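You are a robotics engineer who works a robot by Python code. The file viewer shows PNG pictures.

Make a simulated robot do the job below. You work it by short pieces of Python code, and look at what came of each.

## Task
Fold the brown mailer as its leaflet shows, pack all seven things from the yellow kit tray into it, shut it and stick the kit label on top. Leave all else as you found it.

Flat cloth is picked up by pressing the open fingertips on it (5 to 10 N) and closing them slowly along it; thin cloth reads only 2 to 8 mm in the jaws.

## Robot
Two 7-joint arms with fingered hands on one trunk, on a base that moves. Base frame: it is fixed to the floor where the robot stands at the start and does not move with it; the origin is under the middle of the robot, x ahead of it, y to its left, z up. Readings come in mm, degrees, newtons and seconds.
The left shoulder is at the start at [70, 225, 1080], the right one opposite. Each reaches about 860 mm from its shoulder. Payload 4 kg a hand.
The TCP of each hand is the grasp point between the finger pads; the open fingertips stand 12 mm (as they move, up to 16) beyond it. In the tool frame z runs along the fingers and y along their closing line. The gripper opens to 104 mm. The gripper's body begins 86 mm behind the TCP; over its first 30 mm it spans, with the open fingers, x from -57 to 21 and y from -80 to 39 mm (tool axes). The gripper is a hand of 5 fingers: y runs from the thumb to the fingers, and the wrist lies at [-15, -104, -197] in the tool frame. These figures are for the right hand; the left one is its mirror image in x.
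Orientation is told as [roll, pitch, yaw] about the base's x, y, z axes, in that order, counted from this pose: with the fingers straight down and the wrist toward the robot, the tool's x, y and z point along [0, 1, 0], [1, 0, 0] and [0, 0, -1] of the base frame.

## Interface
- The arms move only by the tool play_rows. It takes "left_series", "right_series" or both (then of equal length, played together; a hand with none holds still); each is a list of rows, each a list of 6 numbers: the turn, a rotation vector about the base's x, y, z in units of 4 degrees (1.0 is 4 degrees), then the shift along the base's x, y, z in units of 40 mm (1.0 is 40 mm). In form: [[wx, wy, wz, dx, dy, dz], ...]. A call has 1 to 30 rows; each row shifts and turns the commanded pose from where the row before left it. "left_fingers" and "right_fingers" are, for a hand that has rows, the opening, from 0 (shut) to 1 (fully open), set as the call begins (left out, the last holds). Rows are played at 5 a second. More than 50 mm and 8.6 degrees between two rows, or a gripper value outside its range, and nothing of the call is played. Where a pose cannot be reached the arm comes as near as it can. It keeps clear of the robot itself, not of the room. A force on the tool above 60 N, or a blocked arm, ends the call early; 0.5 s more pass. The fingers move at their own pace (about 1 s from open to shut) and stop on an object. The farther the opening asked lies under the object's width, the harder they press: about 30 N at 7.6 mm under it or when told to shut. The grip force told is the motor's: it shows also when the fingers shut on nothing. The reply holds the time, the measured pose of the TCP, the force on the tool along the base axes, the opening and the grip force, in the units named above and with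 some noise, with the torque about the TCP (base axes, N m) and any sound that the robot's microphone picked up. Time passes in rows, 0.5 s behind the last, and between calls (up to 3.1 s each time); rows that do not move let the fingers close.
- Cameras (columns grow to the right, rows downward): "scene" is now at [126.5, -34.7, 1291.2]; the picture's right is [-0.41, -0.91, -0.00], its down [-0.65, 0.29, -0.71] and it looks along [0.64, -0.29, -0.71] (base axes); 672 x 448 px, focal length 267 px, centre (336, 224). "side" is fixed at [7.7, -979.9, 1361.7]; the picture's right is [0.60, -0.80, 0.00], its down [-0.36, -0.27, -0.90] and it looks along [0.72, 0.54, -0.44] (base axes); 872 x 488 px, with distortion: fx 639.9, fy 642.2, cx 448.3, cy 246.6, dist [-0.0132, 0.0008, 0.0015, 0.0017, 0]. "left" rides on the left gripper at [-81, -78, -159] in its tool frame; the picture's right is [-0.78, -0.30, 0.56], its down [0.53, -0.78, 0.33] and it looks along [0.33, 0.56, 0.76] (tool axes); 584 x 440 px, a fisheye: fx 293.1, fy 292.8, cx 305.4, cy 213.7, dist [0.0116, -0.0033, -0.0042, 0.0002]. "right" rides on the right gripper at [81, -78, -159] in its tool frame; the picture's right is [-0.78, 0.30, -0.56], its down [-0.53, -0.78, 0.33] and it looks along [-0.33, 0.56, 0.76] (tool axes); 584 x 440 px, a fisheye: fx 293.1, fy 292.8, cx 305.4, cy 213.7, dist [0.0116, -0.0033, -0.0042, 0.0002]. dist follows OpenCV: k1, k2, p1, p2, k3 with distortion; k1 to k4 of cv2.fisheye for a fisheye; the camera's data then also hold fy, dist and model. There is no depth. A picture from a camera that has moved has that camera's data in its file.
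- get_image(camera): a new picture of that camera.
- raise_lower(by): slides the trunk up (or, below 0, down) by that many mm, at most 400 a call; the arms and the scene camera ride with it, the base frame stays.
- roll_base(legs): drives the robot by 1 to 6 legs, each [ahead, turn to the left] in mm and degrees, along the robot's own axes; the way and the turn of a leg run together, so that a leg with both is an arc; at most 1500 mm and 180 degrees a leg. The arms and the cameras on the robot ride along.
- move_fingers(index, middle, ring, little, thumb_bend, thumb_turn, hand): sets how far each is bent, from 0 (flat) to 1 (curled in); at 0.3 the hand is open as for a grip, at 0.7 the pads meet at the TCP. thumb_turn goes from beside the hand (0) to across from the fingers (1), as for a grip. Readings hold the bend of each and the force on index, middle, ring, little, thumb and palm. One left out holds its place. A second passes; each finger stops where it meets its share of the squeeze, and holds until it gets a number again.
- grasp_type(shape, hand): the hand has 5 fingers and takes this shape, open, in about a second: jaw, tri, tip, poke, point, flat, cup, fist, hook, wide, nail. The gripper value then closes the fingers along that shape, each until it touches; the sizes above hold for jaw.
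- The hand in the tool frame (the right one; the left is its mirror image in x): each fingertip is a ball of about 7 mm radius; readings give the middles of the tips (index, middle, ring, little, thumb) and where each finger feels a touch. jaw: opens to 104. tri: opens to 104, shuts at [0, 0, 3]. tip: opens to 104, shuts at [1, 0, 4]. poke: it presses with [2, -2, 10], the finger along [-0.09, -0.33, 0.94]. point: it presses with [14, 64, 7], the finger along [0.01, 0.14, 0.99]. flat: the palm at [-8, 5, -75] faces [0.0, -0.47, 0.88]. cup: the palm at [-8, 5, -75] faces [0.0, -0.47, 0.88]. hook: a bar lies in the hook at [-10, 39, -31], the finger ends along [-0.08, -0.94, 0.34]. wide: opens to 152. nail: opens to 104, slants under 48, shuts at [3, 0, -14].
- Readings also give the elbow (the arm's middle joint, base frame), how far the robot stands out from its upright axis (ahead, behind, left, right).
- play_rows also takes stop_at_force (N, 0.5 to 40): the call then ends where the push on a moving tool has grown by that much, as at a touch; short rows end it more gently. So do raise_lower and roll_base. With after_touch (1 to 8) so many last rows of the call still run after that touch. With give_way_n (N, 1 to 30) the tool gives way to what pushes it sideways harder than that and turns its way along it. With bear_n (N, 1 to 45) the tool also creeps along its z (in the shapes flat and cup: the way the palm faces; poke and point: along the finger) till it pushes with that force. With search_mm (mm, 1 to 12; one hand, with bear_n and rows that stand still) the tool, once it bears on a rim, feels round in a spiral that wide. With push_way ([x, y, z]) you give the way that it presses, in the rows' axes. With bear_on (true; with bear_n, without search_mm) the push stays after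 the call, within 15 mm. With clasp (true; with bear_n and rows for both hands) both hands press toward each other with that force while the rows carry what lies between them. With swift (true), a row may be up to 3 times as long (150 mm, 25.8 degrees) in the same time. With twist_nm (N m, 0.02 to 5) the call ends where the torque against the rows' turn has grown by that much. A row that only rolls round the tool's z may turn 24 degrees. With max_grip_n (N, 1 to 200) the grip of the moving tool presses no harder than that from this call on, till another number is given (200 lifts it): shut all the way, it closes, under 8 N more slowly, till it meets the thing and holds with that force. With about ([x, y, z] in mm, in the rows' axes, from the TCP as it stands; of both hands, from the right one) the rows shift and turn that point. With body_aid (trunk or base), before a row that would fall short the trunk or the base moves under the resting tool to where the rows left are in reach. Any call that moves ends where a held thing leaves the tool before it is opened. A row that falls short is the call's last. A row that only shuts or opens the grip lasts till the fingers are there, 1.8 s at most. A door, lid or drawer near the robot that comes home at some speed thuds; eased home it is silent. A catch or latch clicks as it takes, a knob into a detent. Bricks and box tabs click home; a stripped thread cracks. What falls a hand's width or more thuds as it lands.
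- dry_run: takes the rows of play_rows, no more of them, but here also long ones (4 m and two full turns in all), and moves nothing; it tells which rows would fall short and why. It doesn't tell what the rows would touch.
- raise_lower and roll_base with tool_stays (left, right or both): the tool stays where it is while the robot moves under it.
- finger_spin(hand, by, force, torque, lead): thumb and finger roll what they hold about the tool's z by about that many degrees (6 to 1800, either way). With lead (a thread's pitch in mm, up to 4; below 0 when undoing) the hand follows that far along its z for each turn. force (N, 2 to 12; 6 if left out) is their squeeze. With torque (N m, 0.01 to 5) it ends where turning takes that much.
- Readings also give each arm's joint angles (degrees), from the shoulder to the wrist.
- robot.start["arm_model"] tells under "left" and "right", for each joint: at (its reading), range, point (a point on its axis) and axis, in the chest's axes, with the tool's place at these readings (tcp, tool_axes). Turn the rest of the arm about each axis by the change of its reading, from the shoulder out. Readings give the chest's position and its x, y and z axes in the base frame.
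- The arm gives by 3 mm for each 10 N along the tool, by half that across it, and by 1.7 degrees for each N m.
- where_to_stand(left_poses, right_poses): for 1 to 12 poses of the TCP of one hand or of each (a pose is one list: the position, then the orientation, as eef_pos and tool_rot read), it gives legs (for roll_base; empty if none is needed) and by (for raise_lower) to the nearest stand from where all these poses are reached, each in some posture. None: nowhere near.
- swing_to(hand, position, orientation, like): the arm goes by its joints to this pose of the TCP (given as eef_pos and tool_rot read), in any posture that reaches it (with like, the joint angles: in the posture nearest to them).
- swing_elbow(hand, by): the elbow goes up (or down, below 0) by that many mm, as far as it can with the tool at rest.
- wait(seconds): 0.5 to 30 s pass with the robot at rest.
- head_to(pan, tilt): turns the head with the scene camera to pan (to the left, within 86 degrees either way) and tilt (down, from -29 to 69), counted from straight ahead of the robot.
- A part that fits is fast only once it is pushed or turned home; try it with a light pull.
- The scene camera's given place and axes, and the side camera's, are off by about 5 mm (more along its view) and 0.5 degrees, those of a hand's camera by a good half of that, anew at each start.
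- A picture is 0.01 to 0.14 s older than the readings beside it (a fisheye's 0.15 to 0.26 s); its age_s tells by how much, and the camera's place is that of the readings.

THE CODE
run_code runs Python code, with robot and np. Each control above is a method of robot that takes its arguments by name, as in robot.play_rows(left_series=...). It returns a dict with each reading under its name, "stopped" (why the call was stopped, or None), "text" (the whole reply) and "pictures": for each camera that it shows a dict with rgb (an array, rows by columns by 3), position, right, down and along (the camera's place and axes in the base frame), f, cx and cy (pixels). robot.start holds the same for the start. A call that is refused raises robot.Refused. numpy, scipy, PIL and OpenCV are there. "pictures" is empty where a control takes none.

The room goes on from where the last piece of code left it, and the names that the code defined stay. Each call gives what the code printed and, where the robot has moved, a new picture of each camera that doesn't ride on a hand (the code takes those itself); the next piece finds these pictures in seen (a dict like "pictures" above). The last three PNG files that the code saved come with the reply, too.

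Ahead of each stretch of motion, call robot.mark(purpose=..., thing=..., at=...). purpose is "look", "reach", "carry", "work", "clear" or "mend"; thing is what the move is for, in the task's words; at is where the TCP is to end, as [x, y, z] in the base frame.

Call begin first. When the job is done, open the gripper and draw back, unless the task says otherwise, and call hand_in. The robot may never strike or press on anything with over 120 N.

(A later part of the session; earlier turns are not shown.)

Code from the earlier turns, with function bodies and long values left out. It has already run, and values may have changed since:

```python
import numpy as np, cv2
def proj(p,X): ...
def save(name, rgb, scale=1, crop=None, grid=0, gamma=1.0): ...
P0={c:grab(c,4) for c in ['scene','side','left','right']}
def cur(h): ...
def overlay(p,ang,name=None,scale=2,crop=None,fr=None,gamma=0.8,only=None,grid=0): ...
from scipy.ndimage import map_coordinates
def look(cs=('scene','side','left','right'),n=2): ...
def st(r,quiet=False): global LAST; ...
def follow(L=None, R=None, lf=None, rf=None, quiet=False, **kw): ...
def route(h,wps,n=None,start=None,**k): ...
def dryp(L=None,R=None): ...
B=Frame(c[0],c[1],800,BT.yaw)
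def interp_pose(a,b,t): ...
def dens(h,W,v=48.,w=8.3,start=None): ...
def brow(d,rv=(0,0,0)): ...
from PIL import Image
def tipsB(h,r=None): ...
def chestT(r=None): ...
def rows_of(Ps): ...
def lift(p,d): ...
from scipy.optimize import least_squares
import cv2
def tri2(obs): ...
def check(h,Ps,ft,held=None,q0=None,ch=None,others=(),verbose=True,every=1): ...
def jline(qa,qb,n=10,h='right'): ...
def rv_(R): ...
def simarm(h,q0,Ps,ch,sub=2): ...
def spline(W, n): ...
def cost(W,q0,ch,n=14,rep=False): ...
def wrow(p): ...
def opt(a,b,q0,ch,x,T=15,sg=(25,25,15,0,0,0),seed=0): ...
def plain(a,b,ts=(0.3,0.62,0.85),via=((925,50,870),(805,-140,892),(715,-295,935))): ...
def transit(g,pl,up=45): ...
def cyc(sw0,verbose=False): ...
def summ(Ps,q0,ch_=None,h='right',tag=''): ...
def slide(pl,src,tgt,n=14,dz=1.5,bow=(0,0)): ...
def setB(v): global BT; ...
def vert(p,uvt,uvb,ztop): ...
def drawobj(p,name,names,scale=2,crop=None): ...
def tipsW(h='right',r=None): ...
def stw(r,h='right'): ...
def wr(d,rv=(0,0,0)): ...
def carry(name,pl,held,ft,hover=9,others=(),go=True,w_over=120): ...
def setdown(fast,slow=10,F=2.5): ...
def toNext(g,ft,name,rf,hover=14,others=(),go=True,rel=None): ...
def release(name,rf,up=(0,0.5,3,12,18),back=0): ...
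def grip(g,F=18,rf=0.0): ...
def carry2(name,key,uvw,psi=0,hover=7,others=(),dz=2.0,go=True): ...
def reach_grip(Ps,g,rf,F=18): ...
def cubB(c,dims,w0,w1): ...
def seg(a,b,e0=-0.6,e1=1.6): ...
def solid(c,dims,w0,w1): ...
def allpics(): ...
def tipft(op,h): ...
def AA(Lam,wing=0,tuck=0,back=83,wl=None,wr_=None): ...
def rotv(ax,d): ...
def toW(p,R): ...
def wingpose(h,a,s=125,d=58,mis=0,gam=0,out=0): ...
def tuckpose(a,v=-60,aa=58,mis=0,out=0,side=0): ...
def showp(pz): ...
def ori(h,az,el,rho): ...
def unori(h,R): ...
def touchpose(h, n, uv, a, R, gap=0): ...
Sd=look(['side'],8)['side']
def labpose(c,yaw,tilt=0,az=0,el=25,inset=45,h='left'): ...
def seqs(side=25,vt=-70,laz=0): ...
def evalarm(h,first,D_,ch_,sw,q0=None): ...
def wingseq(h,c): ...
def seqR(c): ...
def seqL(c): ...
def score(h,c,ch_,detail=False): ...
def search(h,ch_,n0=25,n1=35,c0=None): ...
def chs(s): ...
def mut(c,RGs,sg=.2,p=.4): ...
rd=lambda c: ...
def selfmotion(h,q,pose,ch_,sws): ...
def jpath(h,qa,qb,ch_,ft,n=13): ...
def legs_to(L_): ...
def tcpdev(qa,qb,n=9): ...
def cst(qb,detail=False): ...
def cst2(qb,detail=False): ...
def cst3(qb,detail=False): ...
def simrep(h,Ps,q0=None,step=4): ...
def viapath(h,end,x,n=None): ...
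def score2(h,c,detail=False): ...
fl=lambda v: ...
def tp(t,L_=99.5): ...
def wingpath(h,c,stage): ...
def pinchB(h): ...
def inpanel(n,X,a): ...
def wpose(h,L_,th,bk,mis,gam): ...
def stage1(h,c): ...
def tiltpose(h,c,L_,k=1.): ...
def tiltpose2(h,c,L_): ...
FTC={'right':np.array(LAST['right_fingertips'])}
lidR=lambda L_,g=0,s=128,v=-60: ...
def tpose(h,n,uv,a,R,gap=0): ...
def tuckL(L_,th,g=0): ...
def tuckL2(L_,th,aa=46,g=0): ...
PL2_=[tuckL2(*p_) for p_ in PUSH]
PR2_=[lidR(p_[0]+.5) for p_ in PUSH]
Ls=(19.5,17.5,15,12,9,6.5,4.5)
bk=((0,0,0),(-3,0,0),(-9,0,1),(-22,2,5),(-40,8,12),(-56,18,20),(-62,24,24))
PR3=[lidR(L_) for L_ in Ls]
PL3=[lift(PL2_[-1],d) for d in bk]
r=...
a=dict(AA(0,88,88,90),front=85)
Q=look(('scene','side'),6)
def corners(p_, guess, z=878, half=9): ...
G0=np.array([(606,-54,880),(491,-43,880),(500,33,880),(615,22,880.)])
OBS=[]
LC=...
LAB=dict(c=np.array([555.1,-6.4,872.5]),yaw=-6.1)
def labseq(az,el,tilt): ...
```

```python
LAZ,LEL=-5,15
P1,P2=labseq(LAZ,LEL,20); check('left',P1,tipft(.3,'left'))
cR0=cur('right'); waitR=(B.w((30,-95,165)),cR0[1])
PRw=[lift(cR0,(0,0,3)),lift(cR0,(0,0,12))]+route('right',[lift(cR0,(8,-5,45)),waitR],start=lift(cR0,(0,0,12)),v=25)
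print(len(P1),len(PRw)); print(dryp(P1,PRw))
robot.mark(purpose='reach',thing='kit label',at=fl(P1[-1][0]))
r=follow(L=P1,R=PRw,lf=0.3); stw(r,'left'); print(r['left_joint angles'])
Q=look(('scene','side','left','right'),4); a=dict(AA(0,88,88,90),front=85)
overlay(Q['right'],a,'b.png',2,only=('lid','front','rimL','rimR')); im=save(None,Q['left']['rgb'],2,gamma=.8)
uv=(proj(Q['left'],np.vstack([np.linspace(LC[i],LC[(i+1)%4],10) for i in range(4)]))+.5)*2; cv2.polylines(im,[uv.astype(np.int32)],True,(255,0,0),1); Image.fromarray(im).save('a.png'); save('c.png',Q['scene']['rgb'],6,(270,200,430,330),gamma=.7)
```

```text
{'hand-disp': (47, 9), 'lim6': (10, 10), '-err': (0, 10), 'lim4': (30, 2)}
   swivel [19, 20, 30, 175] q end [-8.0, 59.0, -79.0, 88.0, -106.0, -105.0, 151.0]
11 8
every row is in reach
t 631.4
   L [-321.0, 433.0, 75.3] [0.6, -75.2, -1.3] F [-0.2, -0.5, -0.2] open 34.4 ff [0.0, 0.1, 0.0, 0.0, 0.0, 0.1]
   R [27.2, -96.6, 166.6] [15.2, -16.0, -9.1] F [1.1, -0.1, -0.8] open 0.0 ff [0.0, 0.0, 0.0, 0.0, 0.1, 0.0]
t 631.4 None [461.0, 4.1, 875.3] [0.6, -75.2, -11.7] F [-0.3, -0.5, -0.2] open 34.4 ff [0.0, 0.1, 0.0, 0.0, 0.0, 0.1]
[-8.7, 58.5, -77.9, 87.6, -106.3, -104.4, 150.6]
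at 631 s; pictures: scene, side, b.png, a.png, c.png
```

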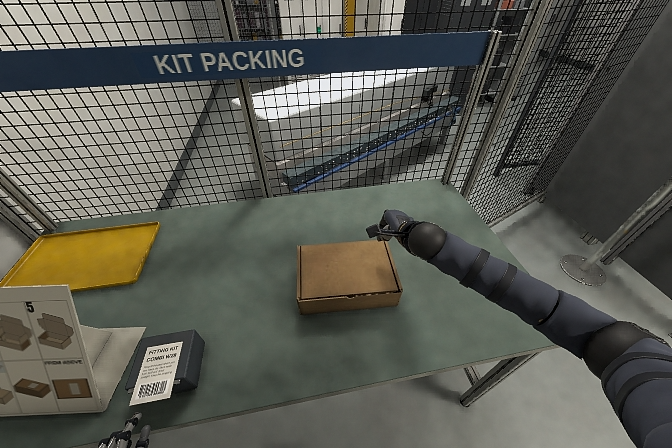

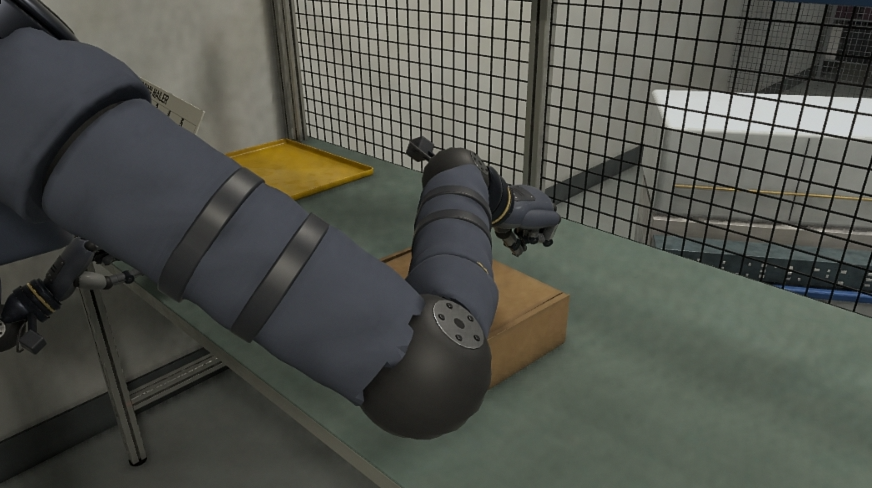

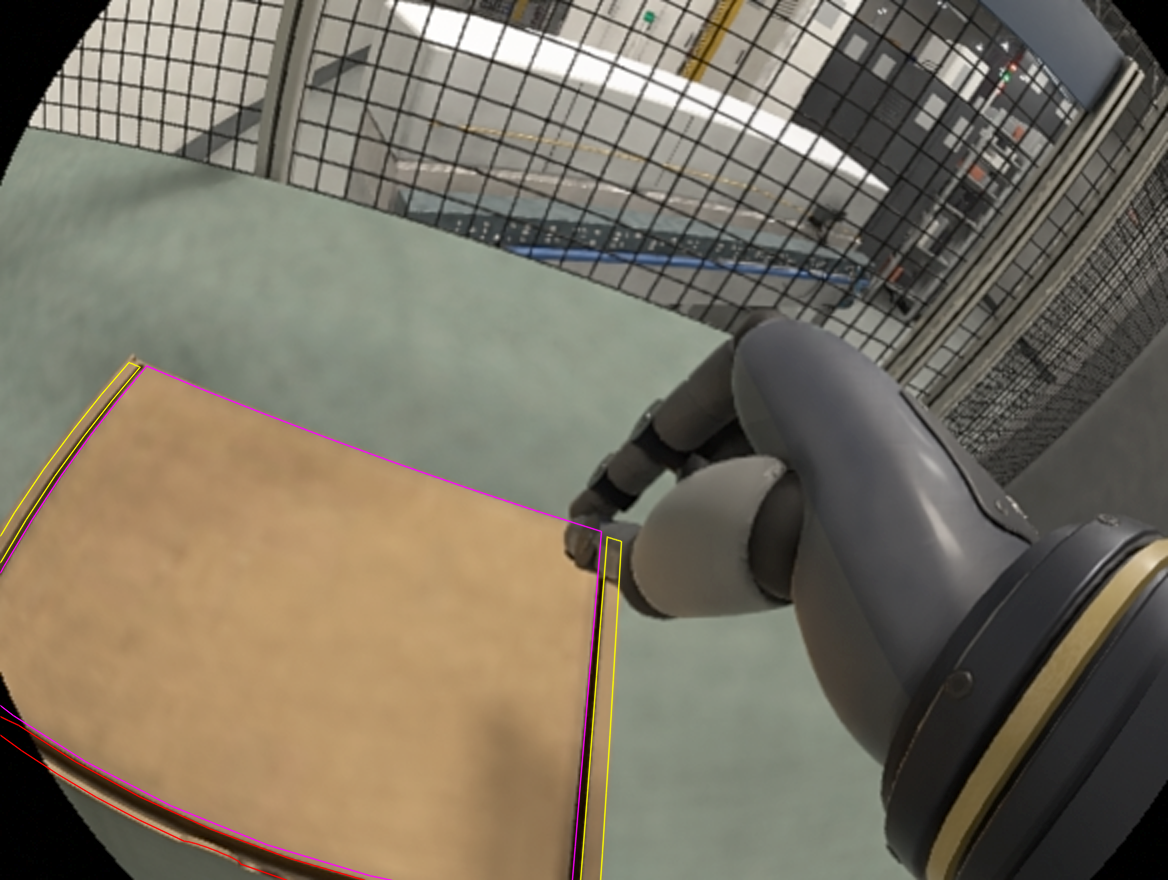

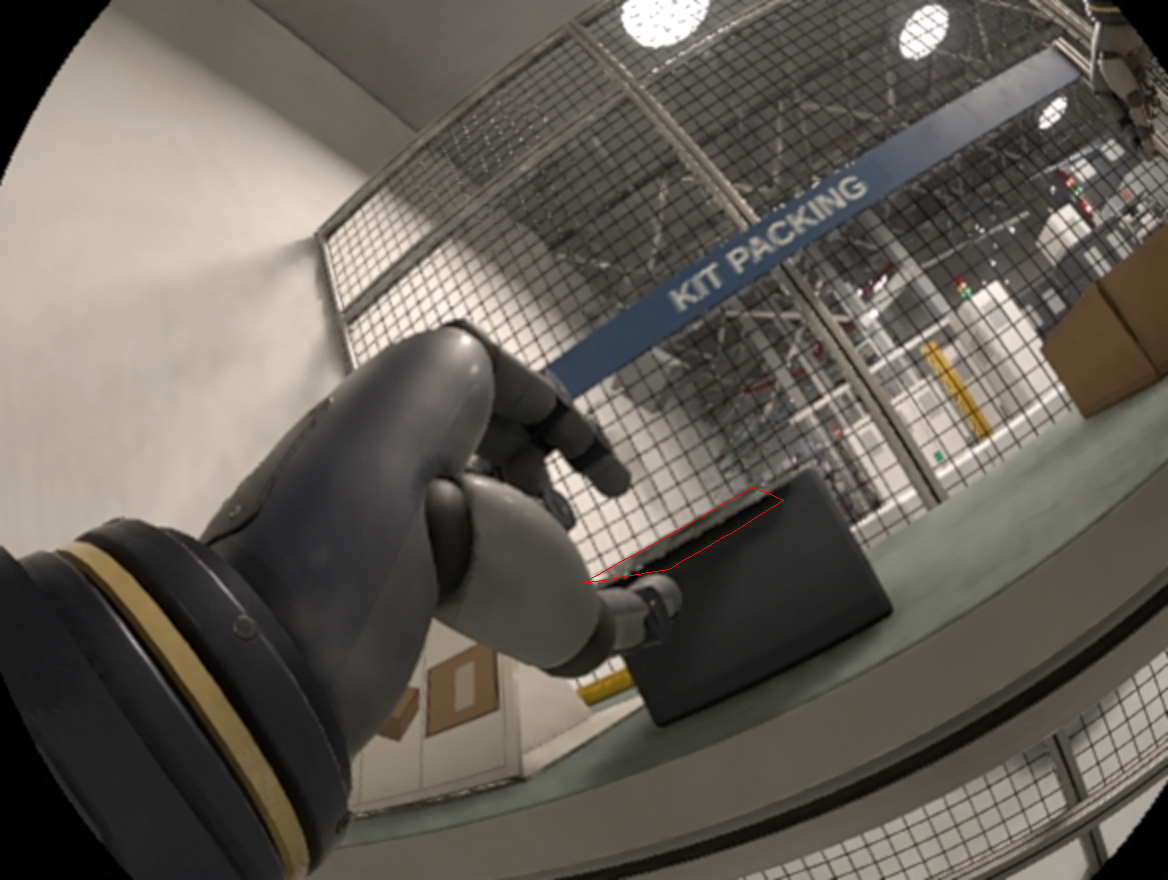

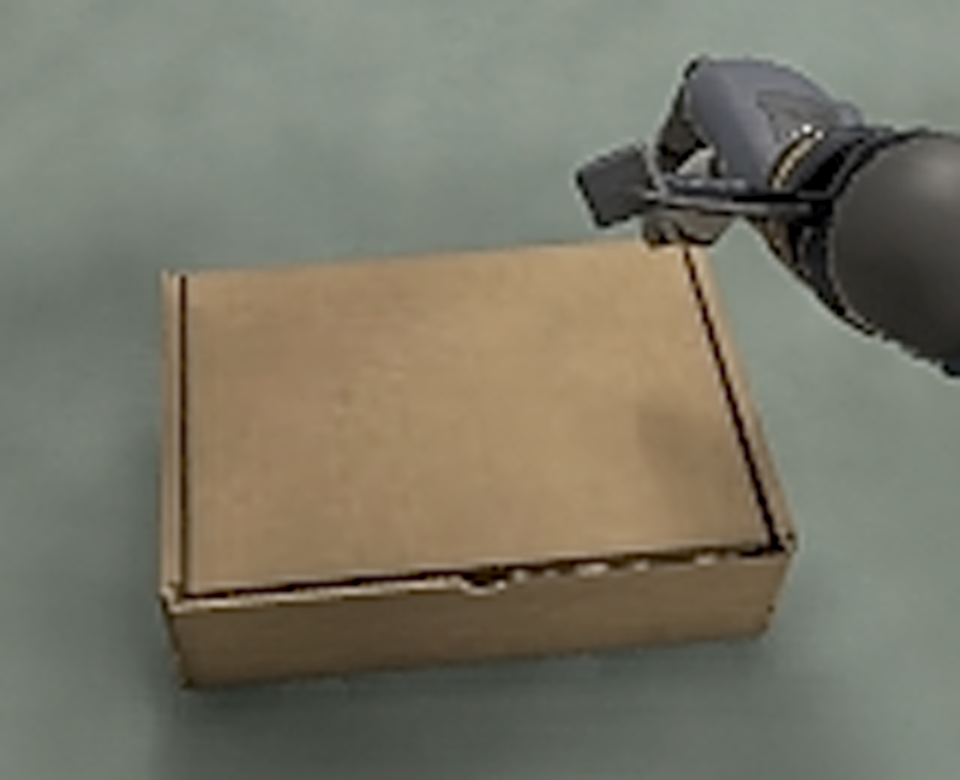

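```python
pL_=look(('left',),8)['left']; crop=(275,220,435,320)
im=save(None,pL_['rgb'],8,crop,gamma=.5); Image.fromarray(im).save('a.png')
im=im.copy(); uv=(proj(pL_,np.vstack([np.linspace(LC[i],LC[(i+1)%4],10) for i in range(4)]))-crop[:2]+.5)*8; cv2.polylines(im,[uv.astype(np.int32)],True,(255,0,0),1); Image.fromarray(im).save('b.png')
print(pL_['position'],tipsW('left'))
```

```text
[274.32543836 -39.00129789 839.64809794] [[469.4   2.3 896.1]
 [416.5  22.2 884.2]
 [412.4  38.9 882.3]
 [407.2  52.4 883.5]
 [457.1   5.1 850.4]]
at 631 s; pictures: a.png, b.png
```

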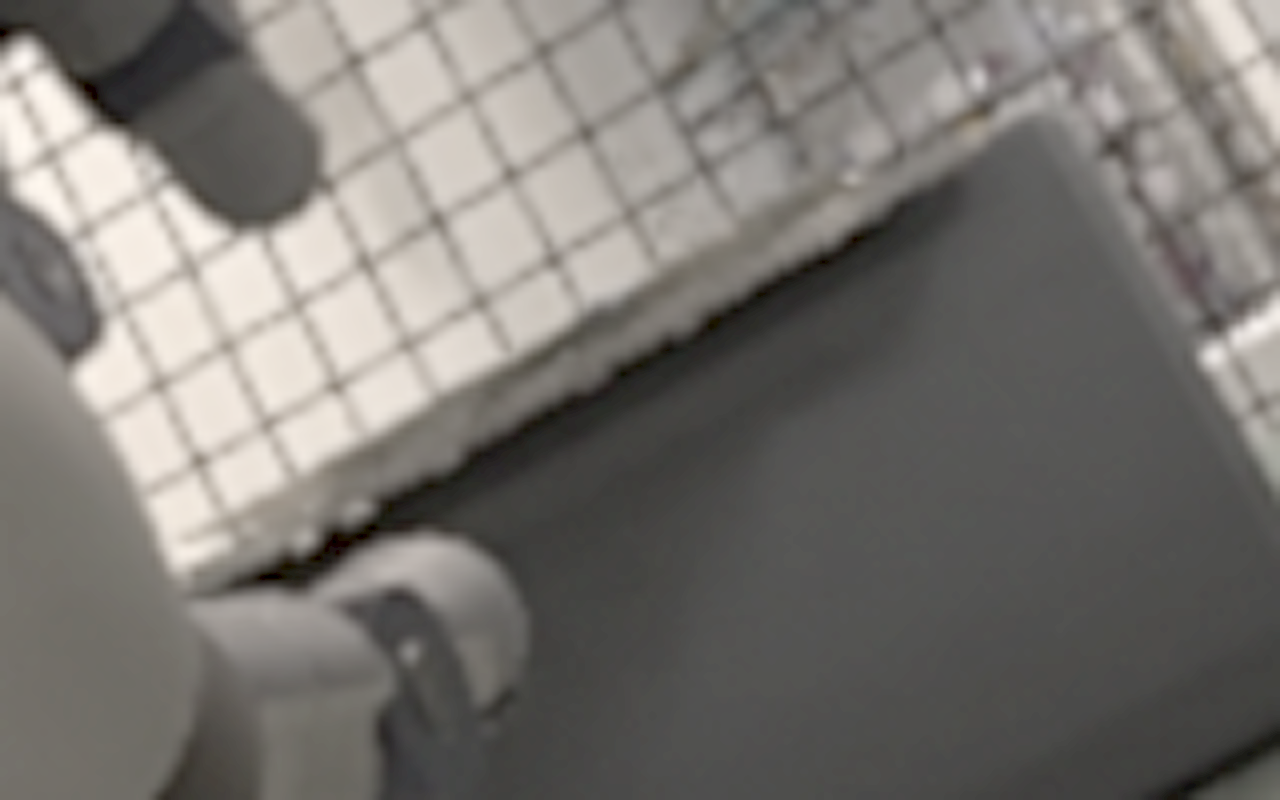

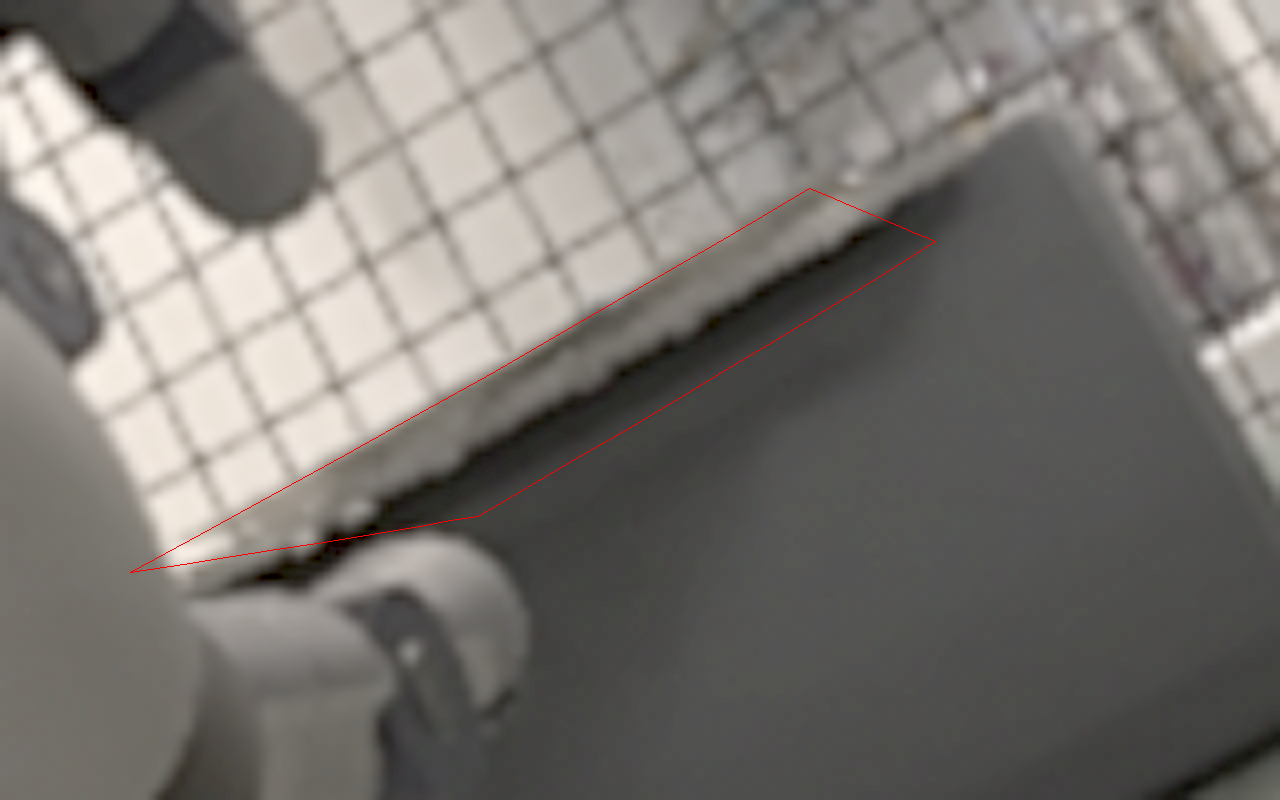

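```python
gLab=labpose(LAB['c'],LAB['yaw'],az=LAZ,el=LEL,inset=43); gLab=(gLab[0]+[-1,0,0.8],gLab[1])
robot.mark(purpose='reach',thing='kit label',at=fl(gLab[0]))
r=follow(L=[interp_pose(cur('left'),gLab,t) for t in (.25,.6,.88,1.)],quiet=True)
r=robot.play_rows(left_series=[[0]*6]*4,left_fingers=0,max_grip_n=10); stw(r,'left'); print(r['left_torque'],r.get('left_touch'),r['left_fingertips'][0],r['left_fingertips'][4]); print(tipsW('left')[[0,4]]); st(r)
Q=look(('scene','left'),4); save('a.png',Q['left']['rgb'],6,(260,200,460,330),gamma=.55); save('b.png',Q['scene']['rgb'],8,(95,320,225,440),gamma=0.8)
```

```text
t 635.6 None [507.7, 1.2, 877.0] [0.4, -75.1, -11.5] F [-0.2, 1.7, 3.8] open 0.1 ff [13.2, 0.1, 0.0, 0.0, 9.1, 0.1]
[-0.04, 0.0, -0.01] [[-1.7, -0.8, 5.2], None, None, None, [-0.1, -2.5, 0.5]] [-2.2, 3.2, 4.3] [0.4, -8.3, 1.9]
[[512.2  -1.9 879. ]
 [507.5   1.7 868.5]]
t 635.6
   L [-274.5, 438.6, 77.0] [0.4, -75.1, -1.1] F [-0.5, 1.6, 3.8] open 0.1 ff [13.2, 0.1, 0.0, 0.0, 9.1, 0.1]
   R [26.9, -96.8, 166.6] [15.2, -16.0, -9.1] F [-0.2, 0.5, -0.1] open 0.0 ff [0.0, 0.0, 0.0, 0.1, 0.1, 0.1]
at 636 s; pictures: scene, side, a.png, b.png
```

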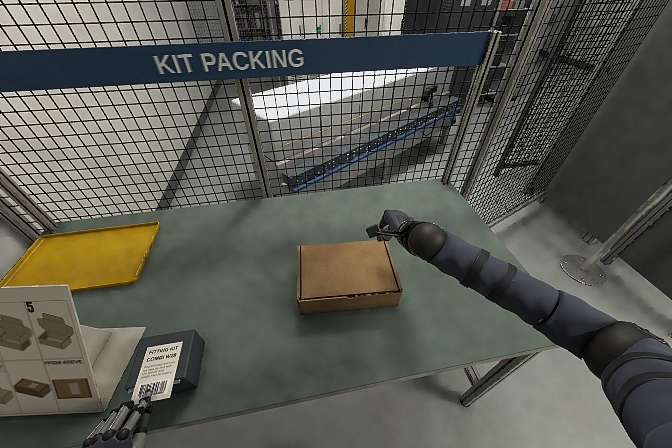

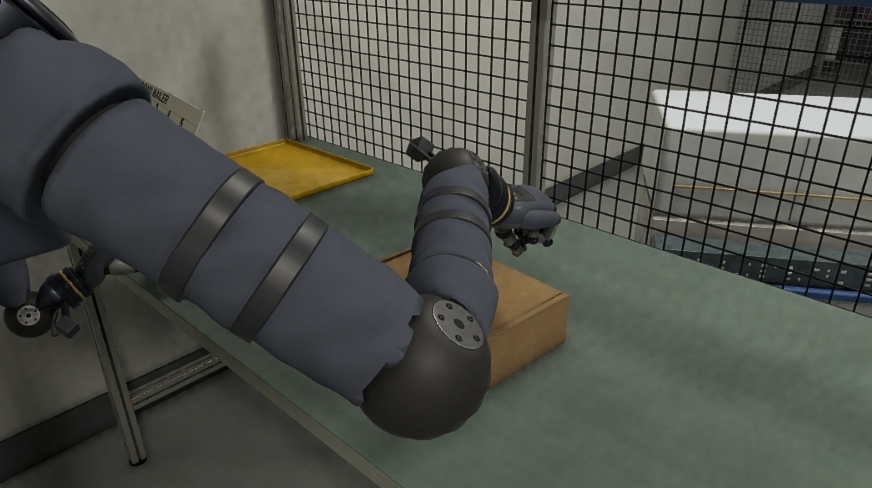

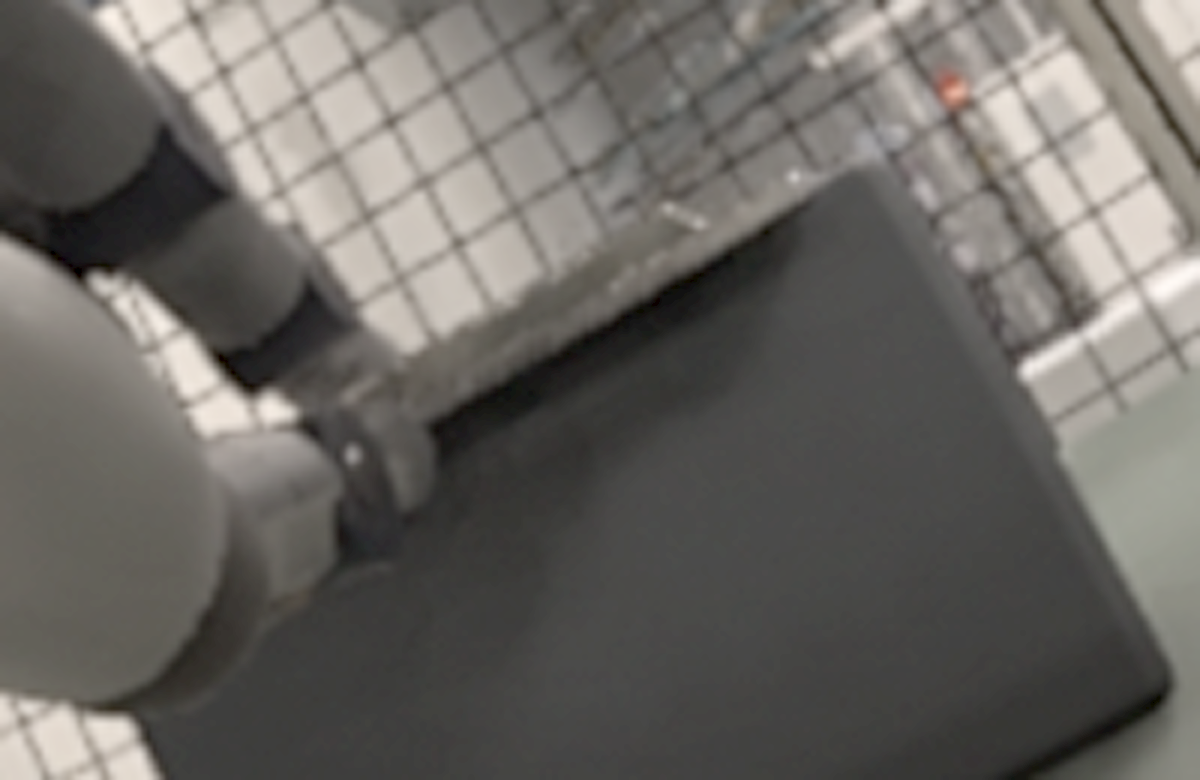

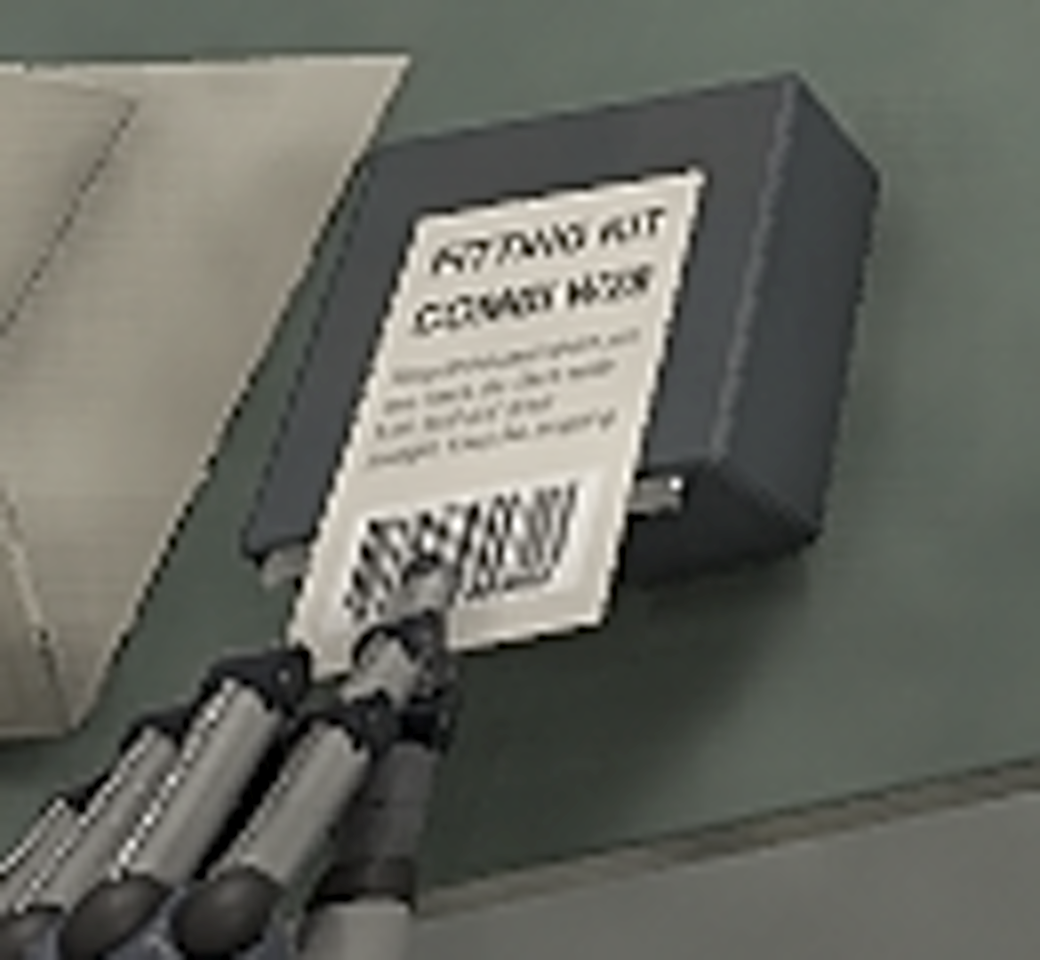

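```python
robot.mark(purpose='carry',thing='kit label',at=fl(B.w((-45,-18,115))))
r=robot.play_rows(left_series=[wr((0,0,3))]*2+[wr((-.2,0,4))]*3+[wr((-.8,0,5))]*2,stop_at_force=13); stw(r,'left'); print(r['left_torque'],r.get('left_touch'),r['left_fingertips'][0],r['left_fingertips'][4]); st(r)
Q=look(('scene','left'),4); save('a.png',Q['left']['rgb'],5,(260,180,500,340),gamma=.55); save('b.png',Q['scene']['rgb'],8,(95,310,225,430),gamma=0.8)
```

```text
t 637.4 None [505.8, 0.1, 902.9] [0.9, -74.8, -11.8] F [-0.2, -0.1, 0.1] open 0.1 ff [9.9, 0.0, 0.1, 0.0, 10.3, 0.0]
[-0.04, -0.03, 0.01] [[-2.3, -2.4, 3.5], None, None, None, [-0.7, -1.6, 3.5]] [-2.4, 2.6, 4.4] [-1.1, -8.6, 3.4]
t 637.4
   L [-276.2, 437.2, 102.9] [0.9, -74.8, -1.4] F [-0.2, -0.1, 0.1] open 0.1 ff [9.9, 0.0, 0.1, 0.0, 10.3, 0.0]
   R [27.4, -96.3, 166.3] [15.2, -16.0, -9.1] F [0.5, -0.4, 0.1] open 0.0 ff [0.0, 0.0, 0.0, 0.1, 0.0, 0.0]
at 637 s; pictures: scene, side, a.png, b.png
```

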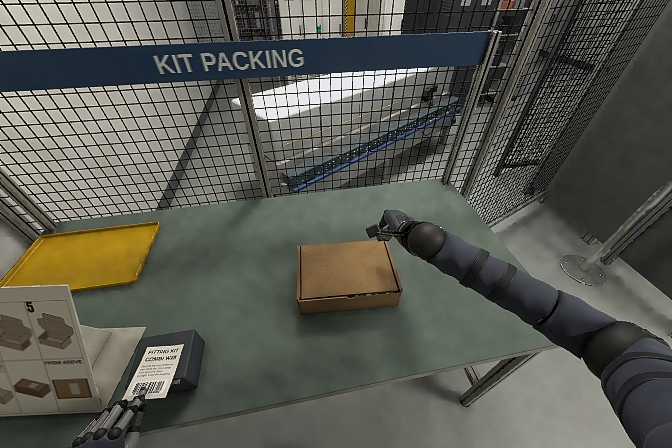

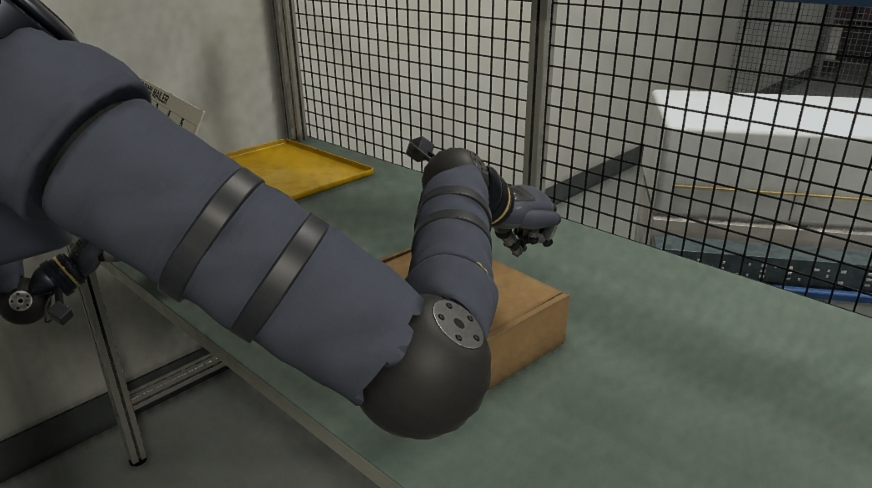

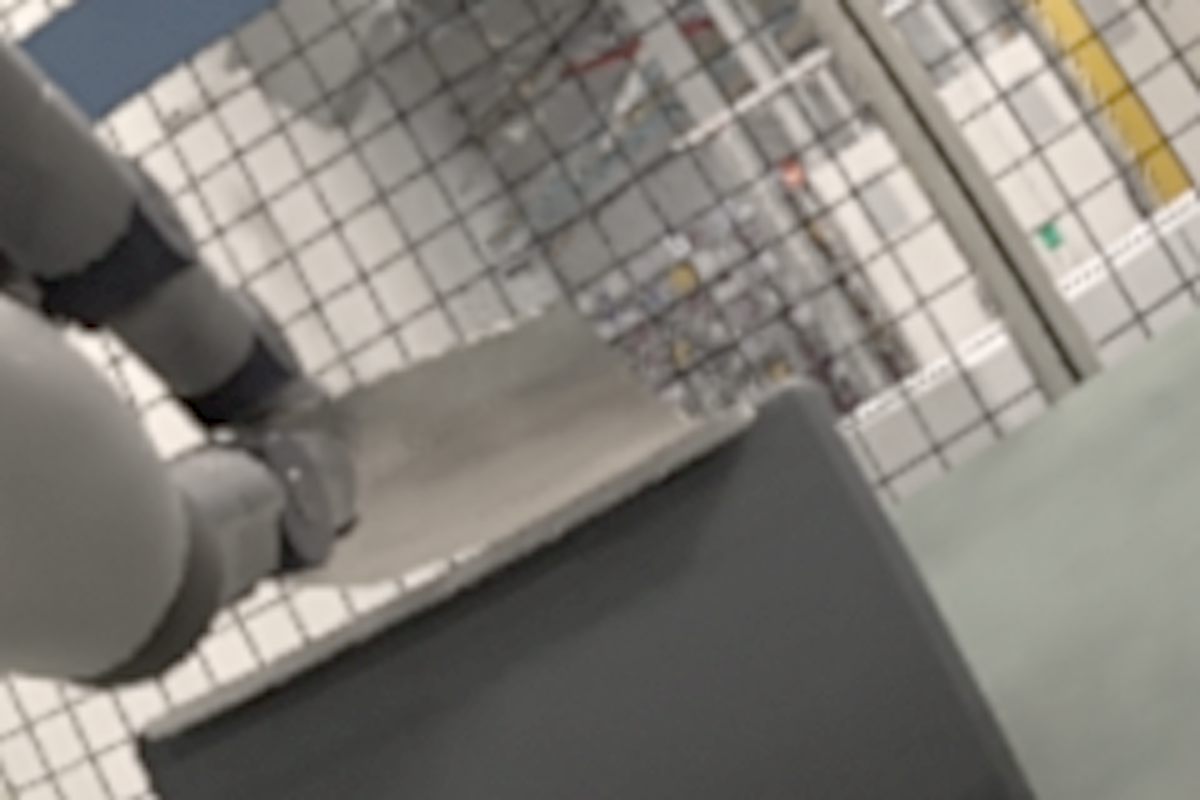

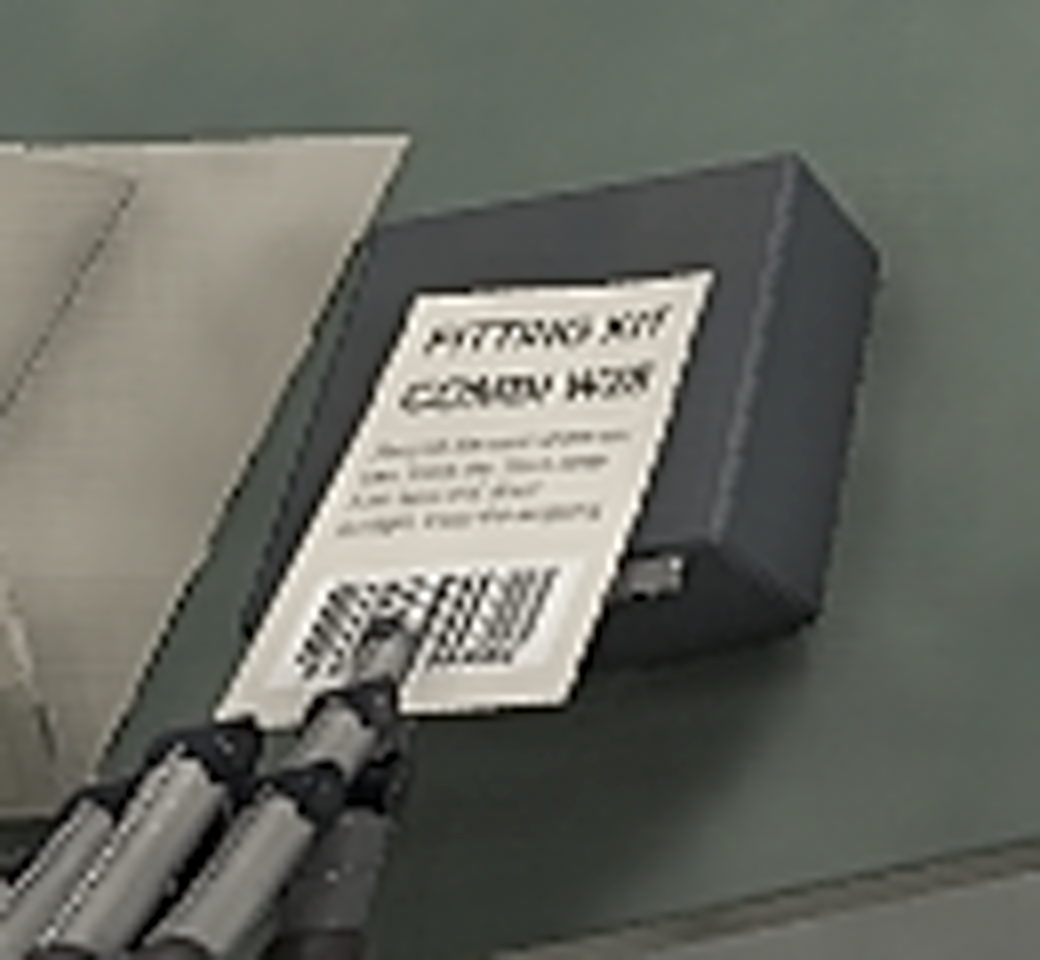

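```python
c0=cur('left'); OLb=B.R@rotv([1,0,0],-6)@ori('left',LAZ,25,0)
hovLab=(B.w((-40,-18,160)),OLb)
Pc=route('left',[(c0[0]+[-6,-8,45],c0[1]),(np.array([540,-150,975.]),interp_pose(c0,hovLab,.4)[1]),hovLab],v=38)
check('left',Pc,FTC['left']); print(len(Pc),dryp(Pc,None))
r=follow(L=Pc+[Pc[-1]]); print(r['left_fingertips'][0],r['left_fingertips'][4],r['left_joint angles'])
Q=look(('scene','side','left','right'),4); save('a.png',Q['left']['rgb'],2,gamma=.7); save('b.png',Q['right']['rgb'],2,gamma=.8); save('c.png',Q['scene']['rgb'],7,(270,200,430,330),gamma=.8,grid=10)
```

```text
{'hand-disp': (31, 0), 'lim6': (16, 0), '-err': (0, 15), 'lim4': (27, 5), 'lim2': (23, 15)}
   swivel [157, 124, 67, 43, 35, 32] q end [25.0, 0.0, -71.0, 75.0, -83.0, -65.0, 109.0]
16 every row is in reach
t 641.2
   L [-39.1, -15.9, 159.6] [-14.7, -65.1, 8.4] F [-0.8, -0.7, -0.4] open 0.1 ff [10.7, 0.0, 0.0, 0.0, 10.3, 0.0]
   R [27.4, -96.1, 166.3] [15.2, -16.0, -9.1] F [-0.8, 0.2, -0.3] open 0.0 ff [0.0, 0.0, 0.0, 0.0, 0.1, 0.0]
[-2.4, 2.6, 4.4] [-0.8, -7.4, 2.5] [25.5, 0.5, -71.8, 74.4, -82.9, -65.5, 110.1]
at 641 s; pictures: scene, side, a.png, b.png, c.png
```

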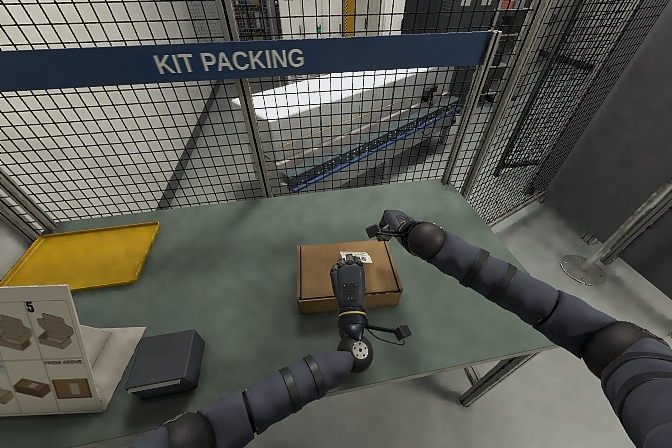

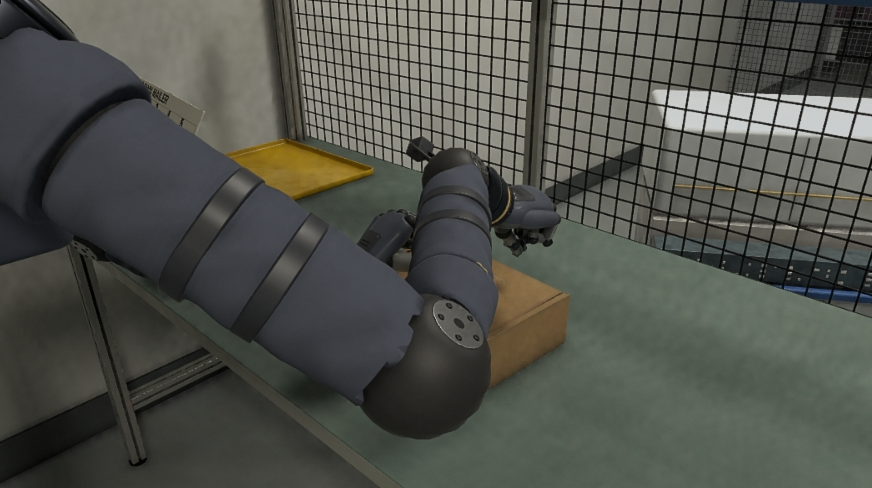

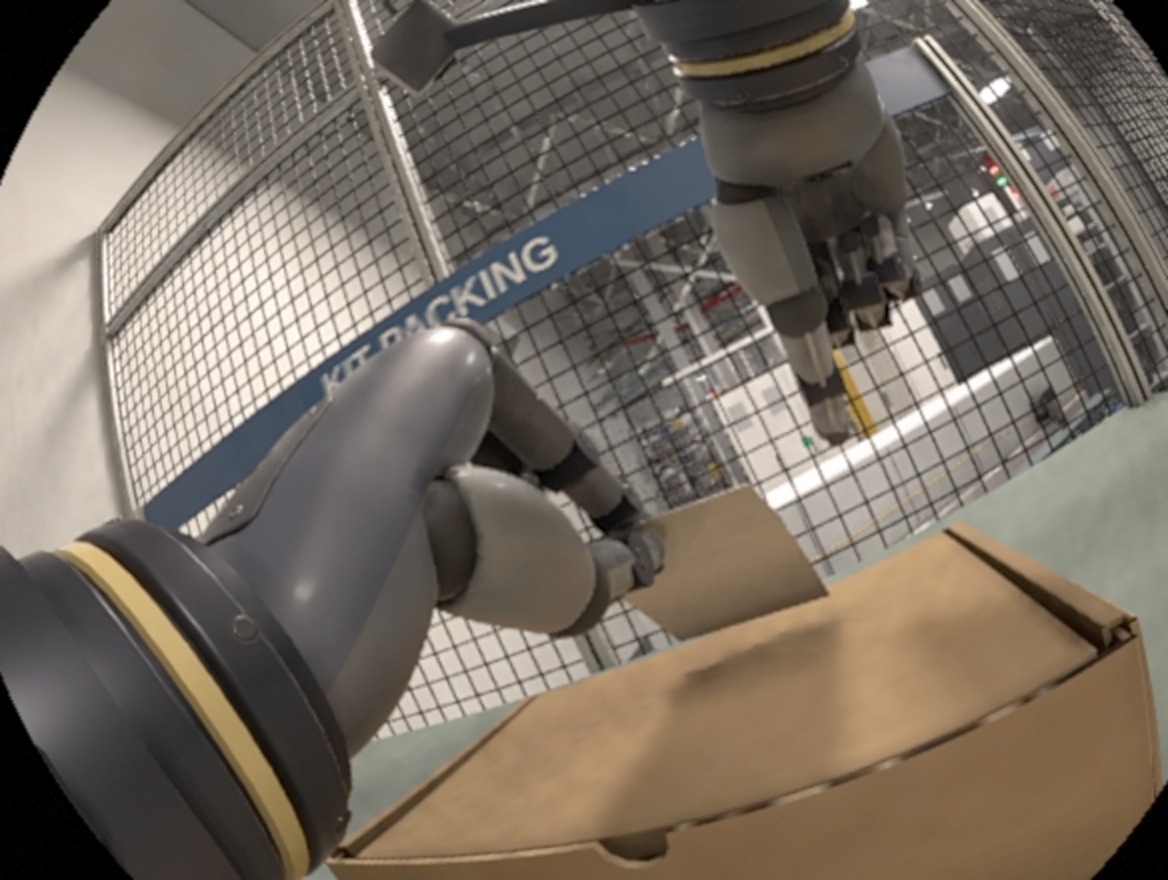

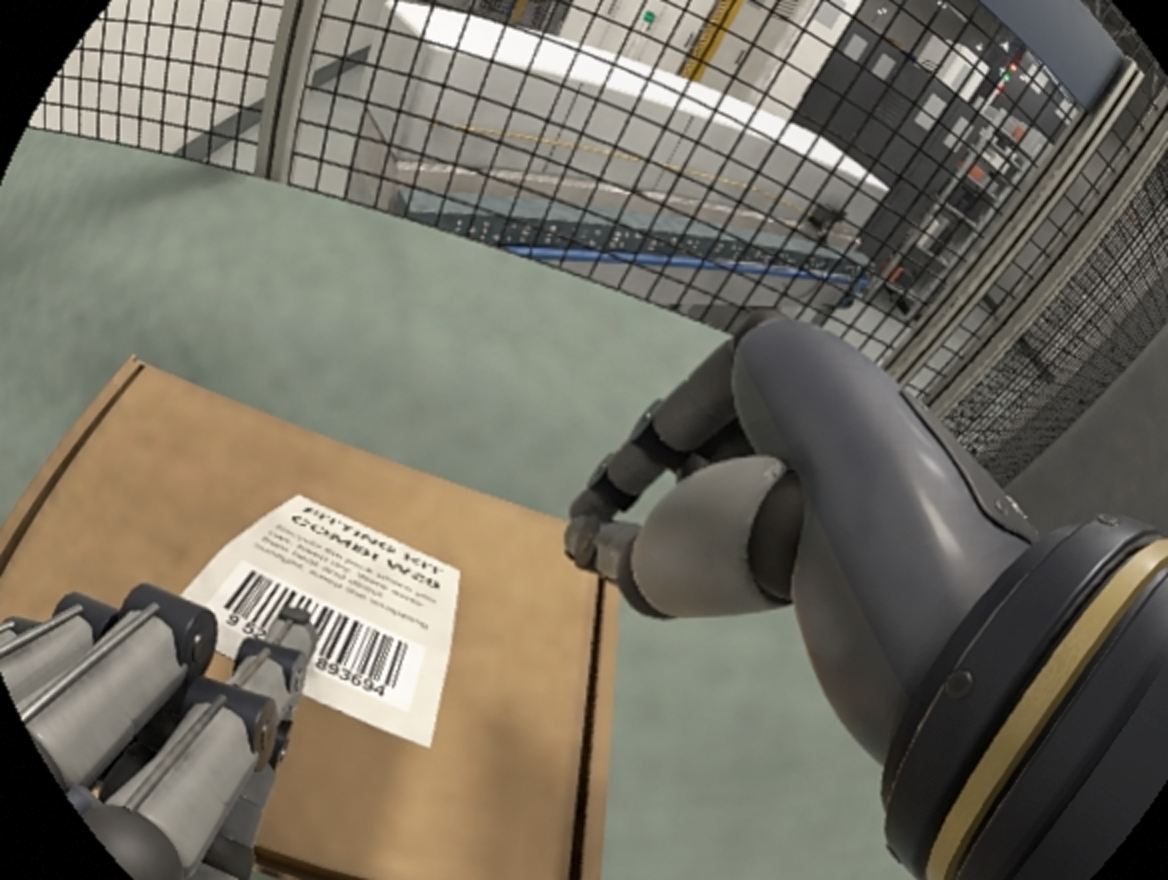

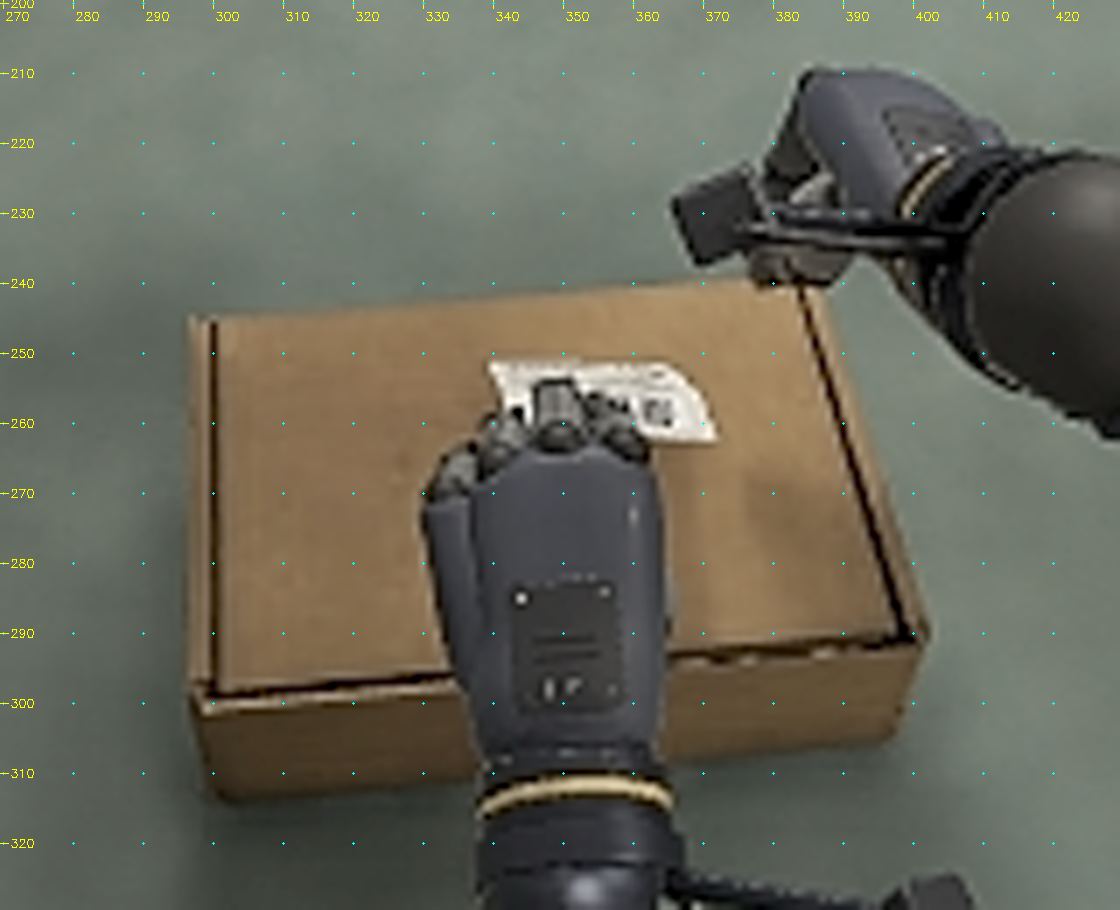

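```python
def T3(obs,g): return least_squares(lambda X:np.concatenate([(proj(p_,X[None])[0]-np.array(uv))*np.linalg.norm(X-p_['position'])/p_['f']*wt for p_,uv,wt in obs]),g)
s2=lambda x,y:(x/2-.5,y/2-.5); s7=lambda x,y:(270+x/7-.5,200+y/7-.5)
for nm,obs in (('far-left',[(Q['right'],s2(299,495),1),(Q['left'],s2(681,639),1),(Q['scene'],s7(488,363),.4)]),('far-right',[(Q['right'],s2(460,571),1),(Q['left'],s2(828,595),1),(Q['scene'],s7(660,365),.2)]),('near-right',[(Q['right'],s2(430,746),1),(Q['left'],s2(750,487),1),(Q['scene'],s7(719,439),.4)])):
    s=T3(obs,B.w((0,0,120))); print(nm,B.l(s.x).round(1),s.fun.round(1))
a=dict(AA(-.5,88,88,90),front=85)
overlay(Q['right'],a,'b.png',3,(0,150,340,440),only=('lid','front','rimL','rimR'),grid=0); overlay(Q['left'],a,'a.png',3,(150,220,584,440),only=('lid','front','rimL','rimR'))
overlay(Q['scene'],a,'c.png',7,(270,200,430,330),only=('lid','front','rimL','rimR'))
```

```text
far-left [46.8 12.4 98. ] [ 1.   0.4 -1.   0.5  0.1 -0.9]
far-right [ 41.3 -62.2  91.9] [ 0.3  0.1 -0.3  0.2  0.4 -0.2]
near-right [-50.5 -59.6 155.4] [ 0.6  0.  -0.4  0.2 -0.6  0.3]
at 641 s; pictures: b.png, a.png, c.png
```

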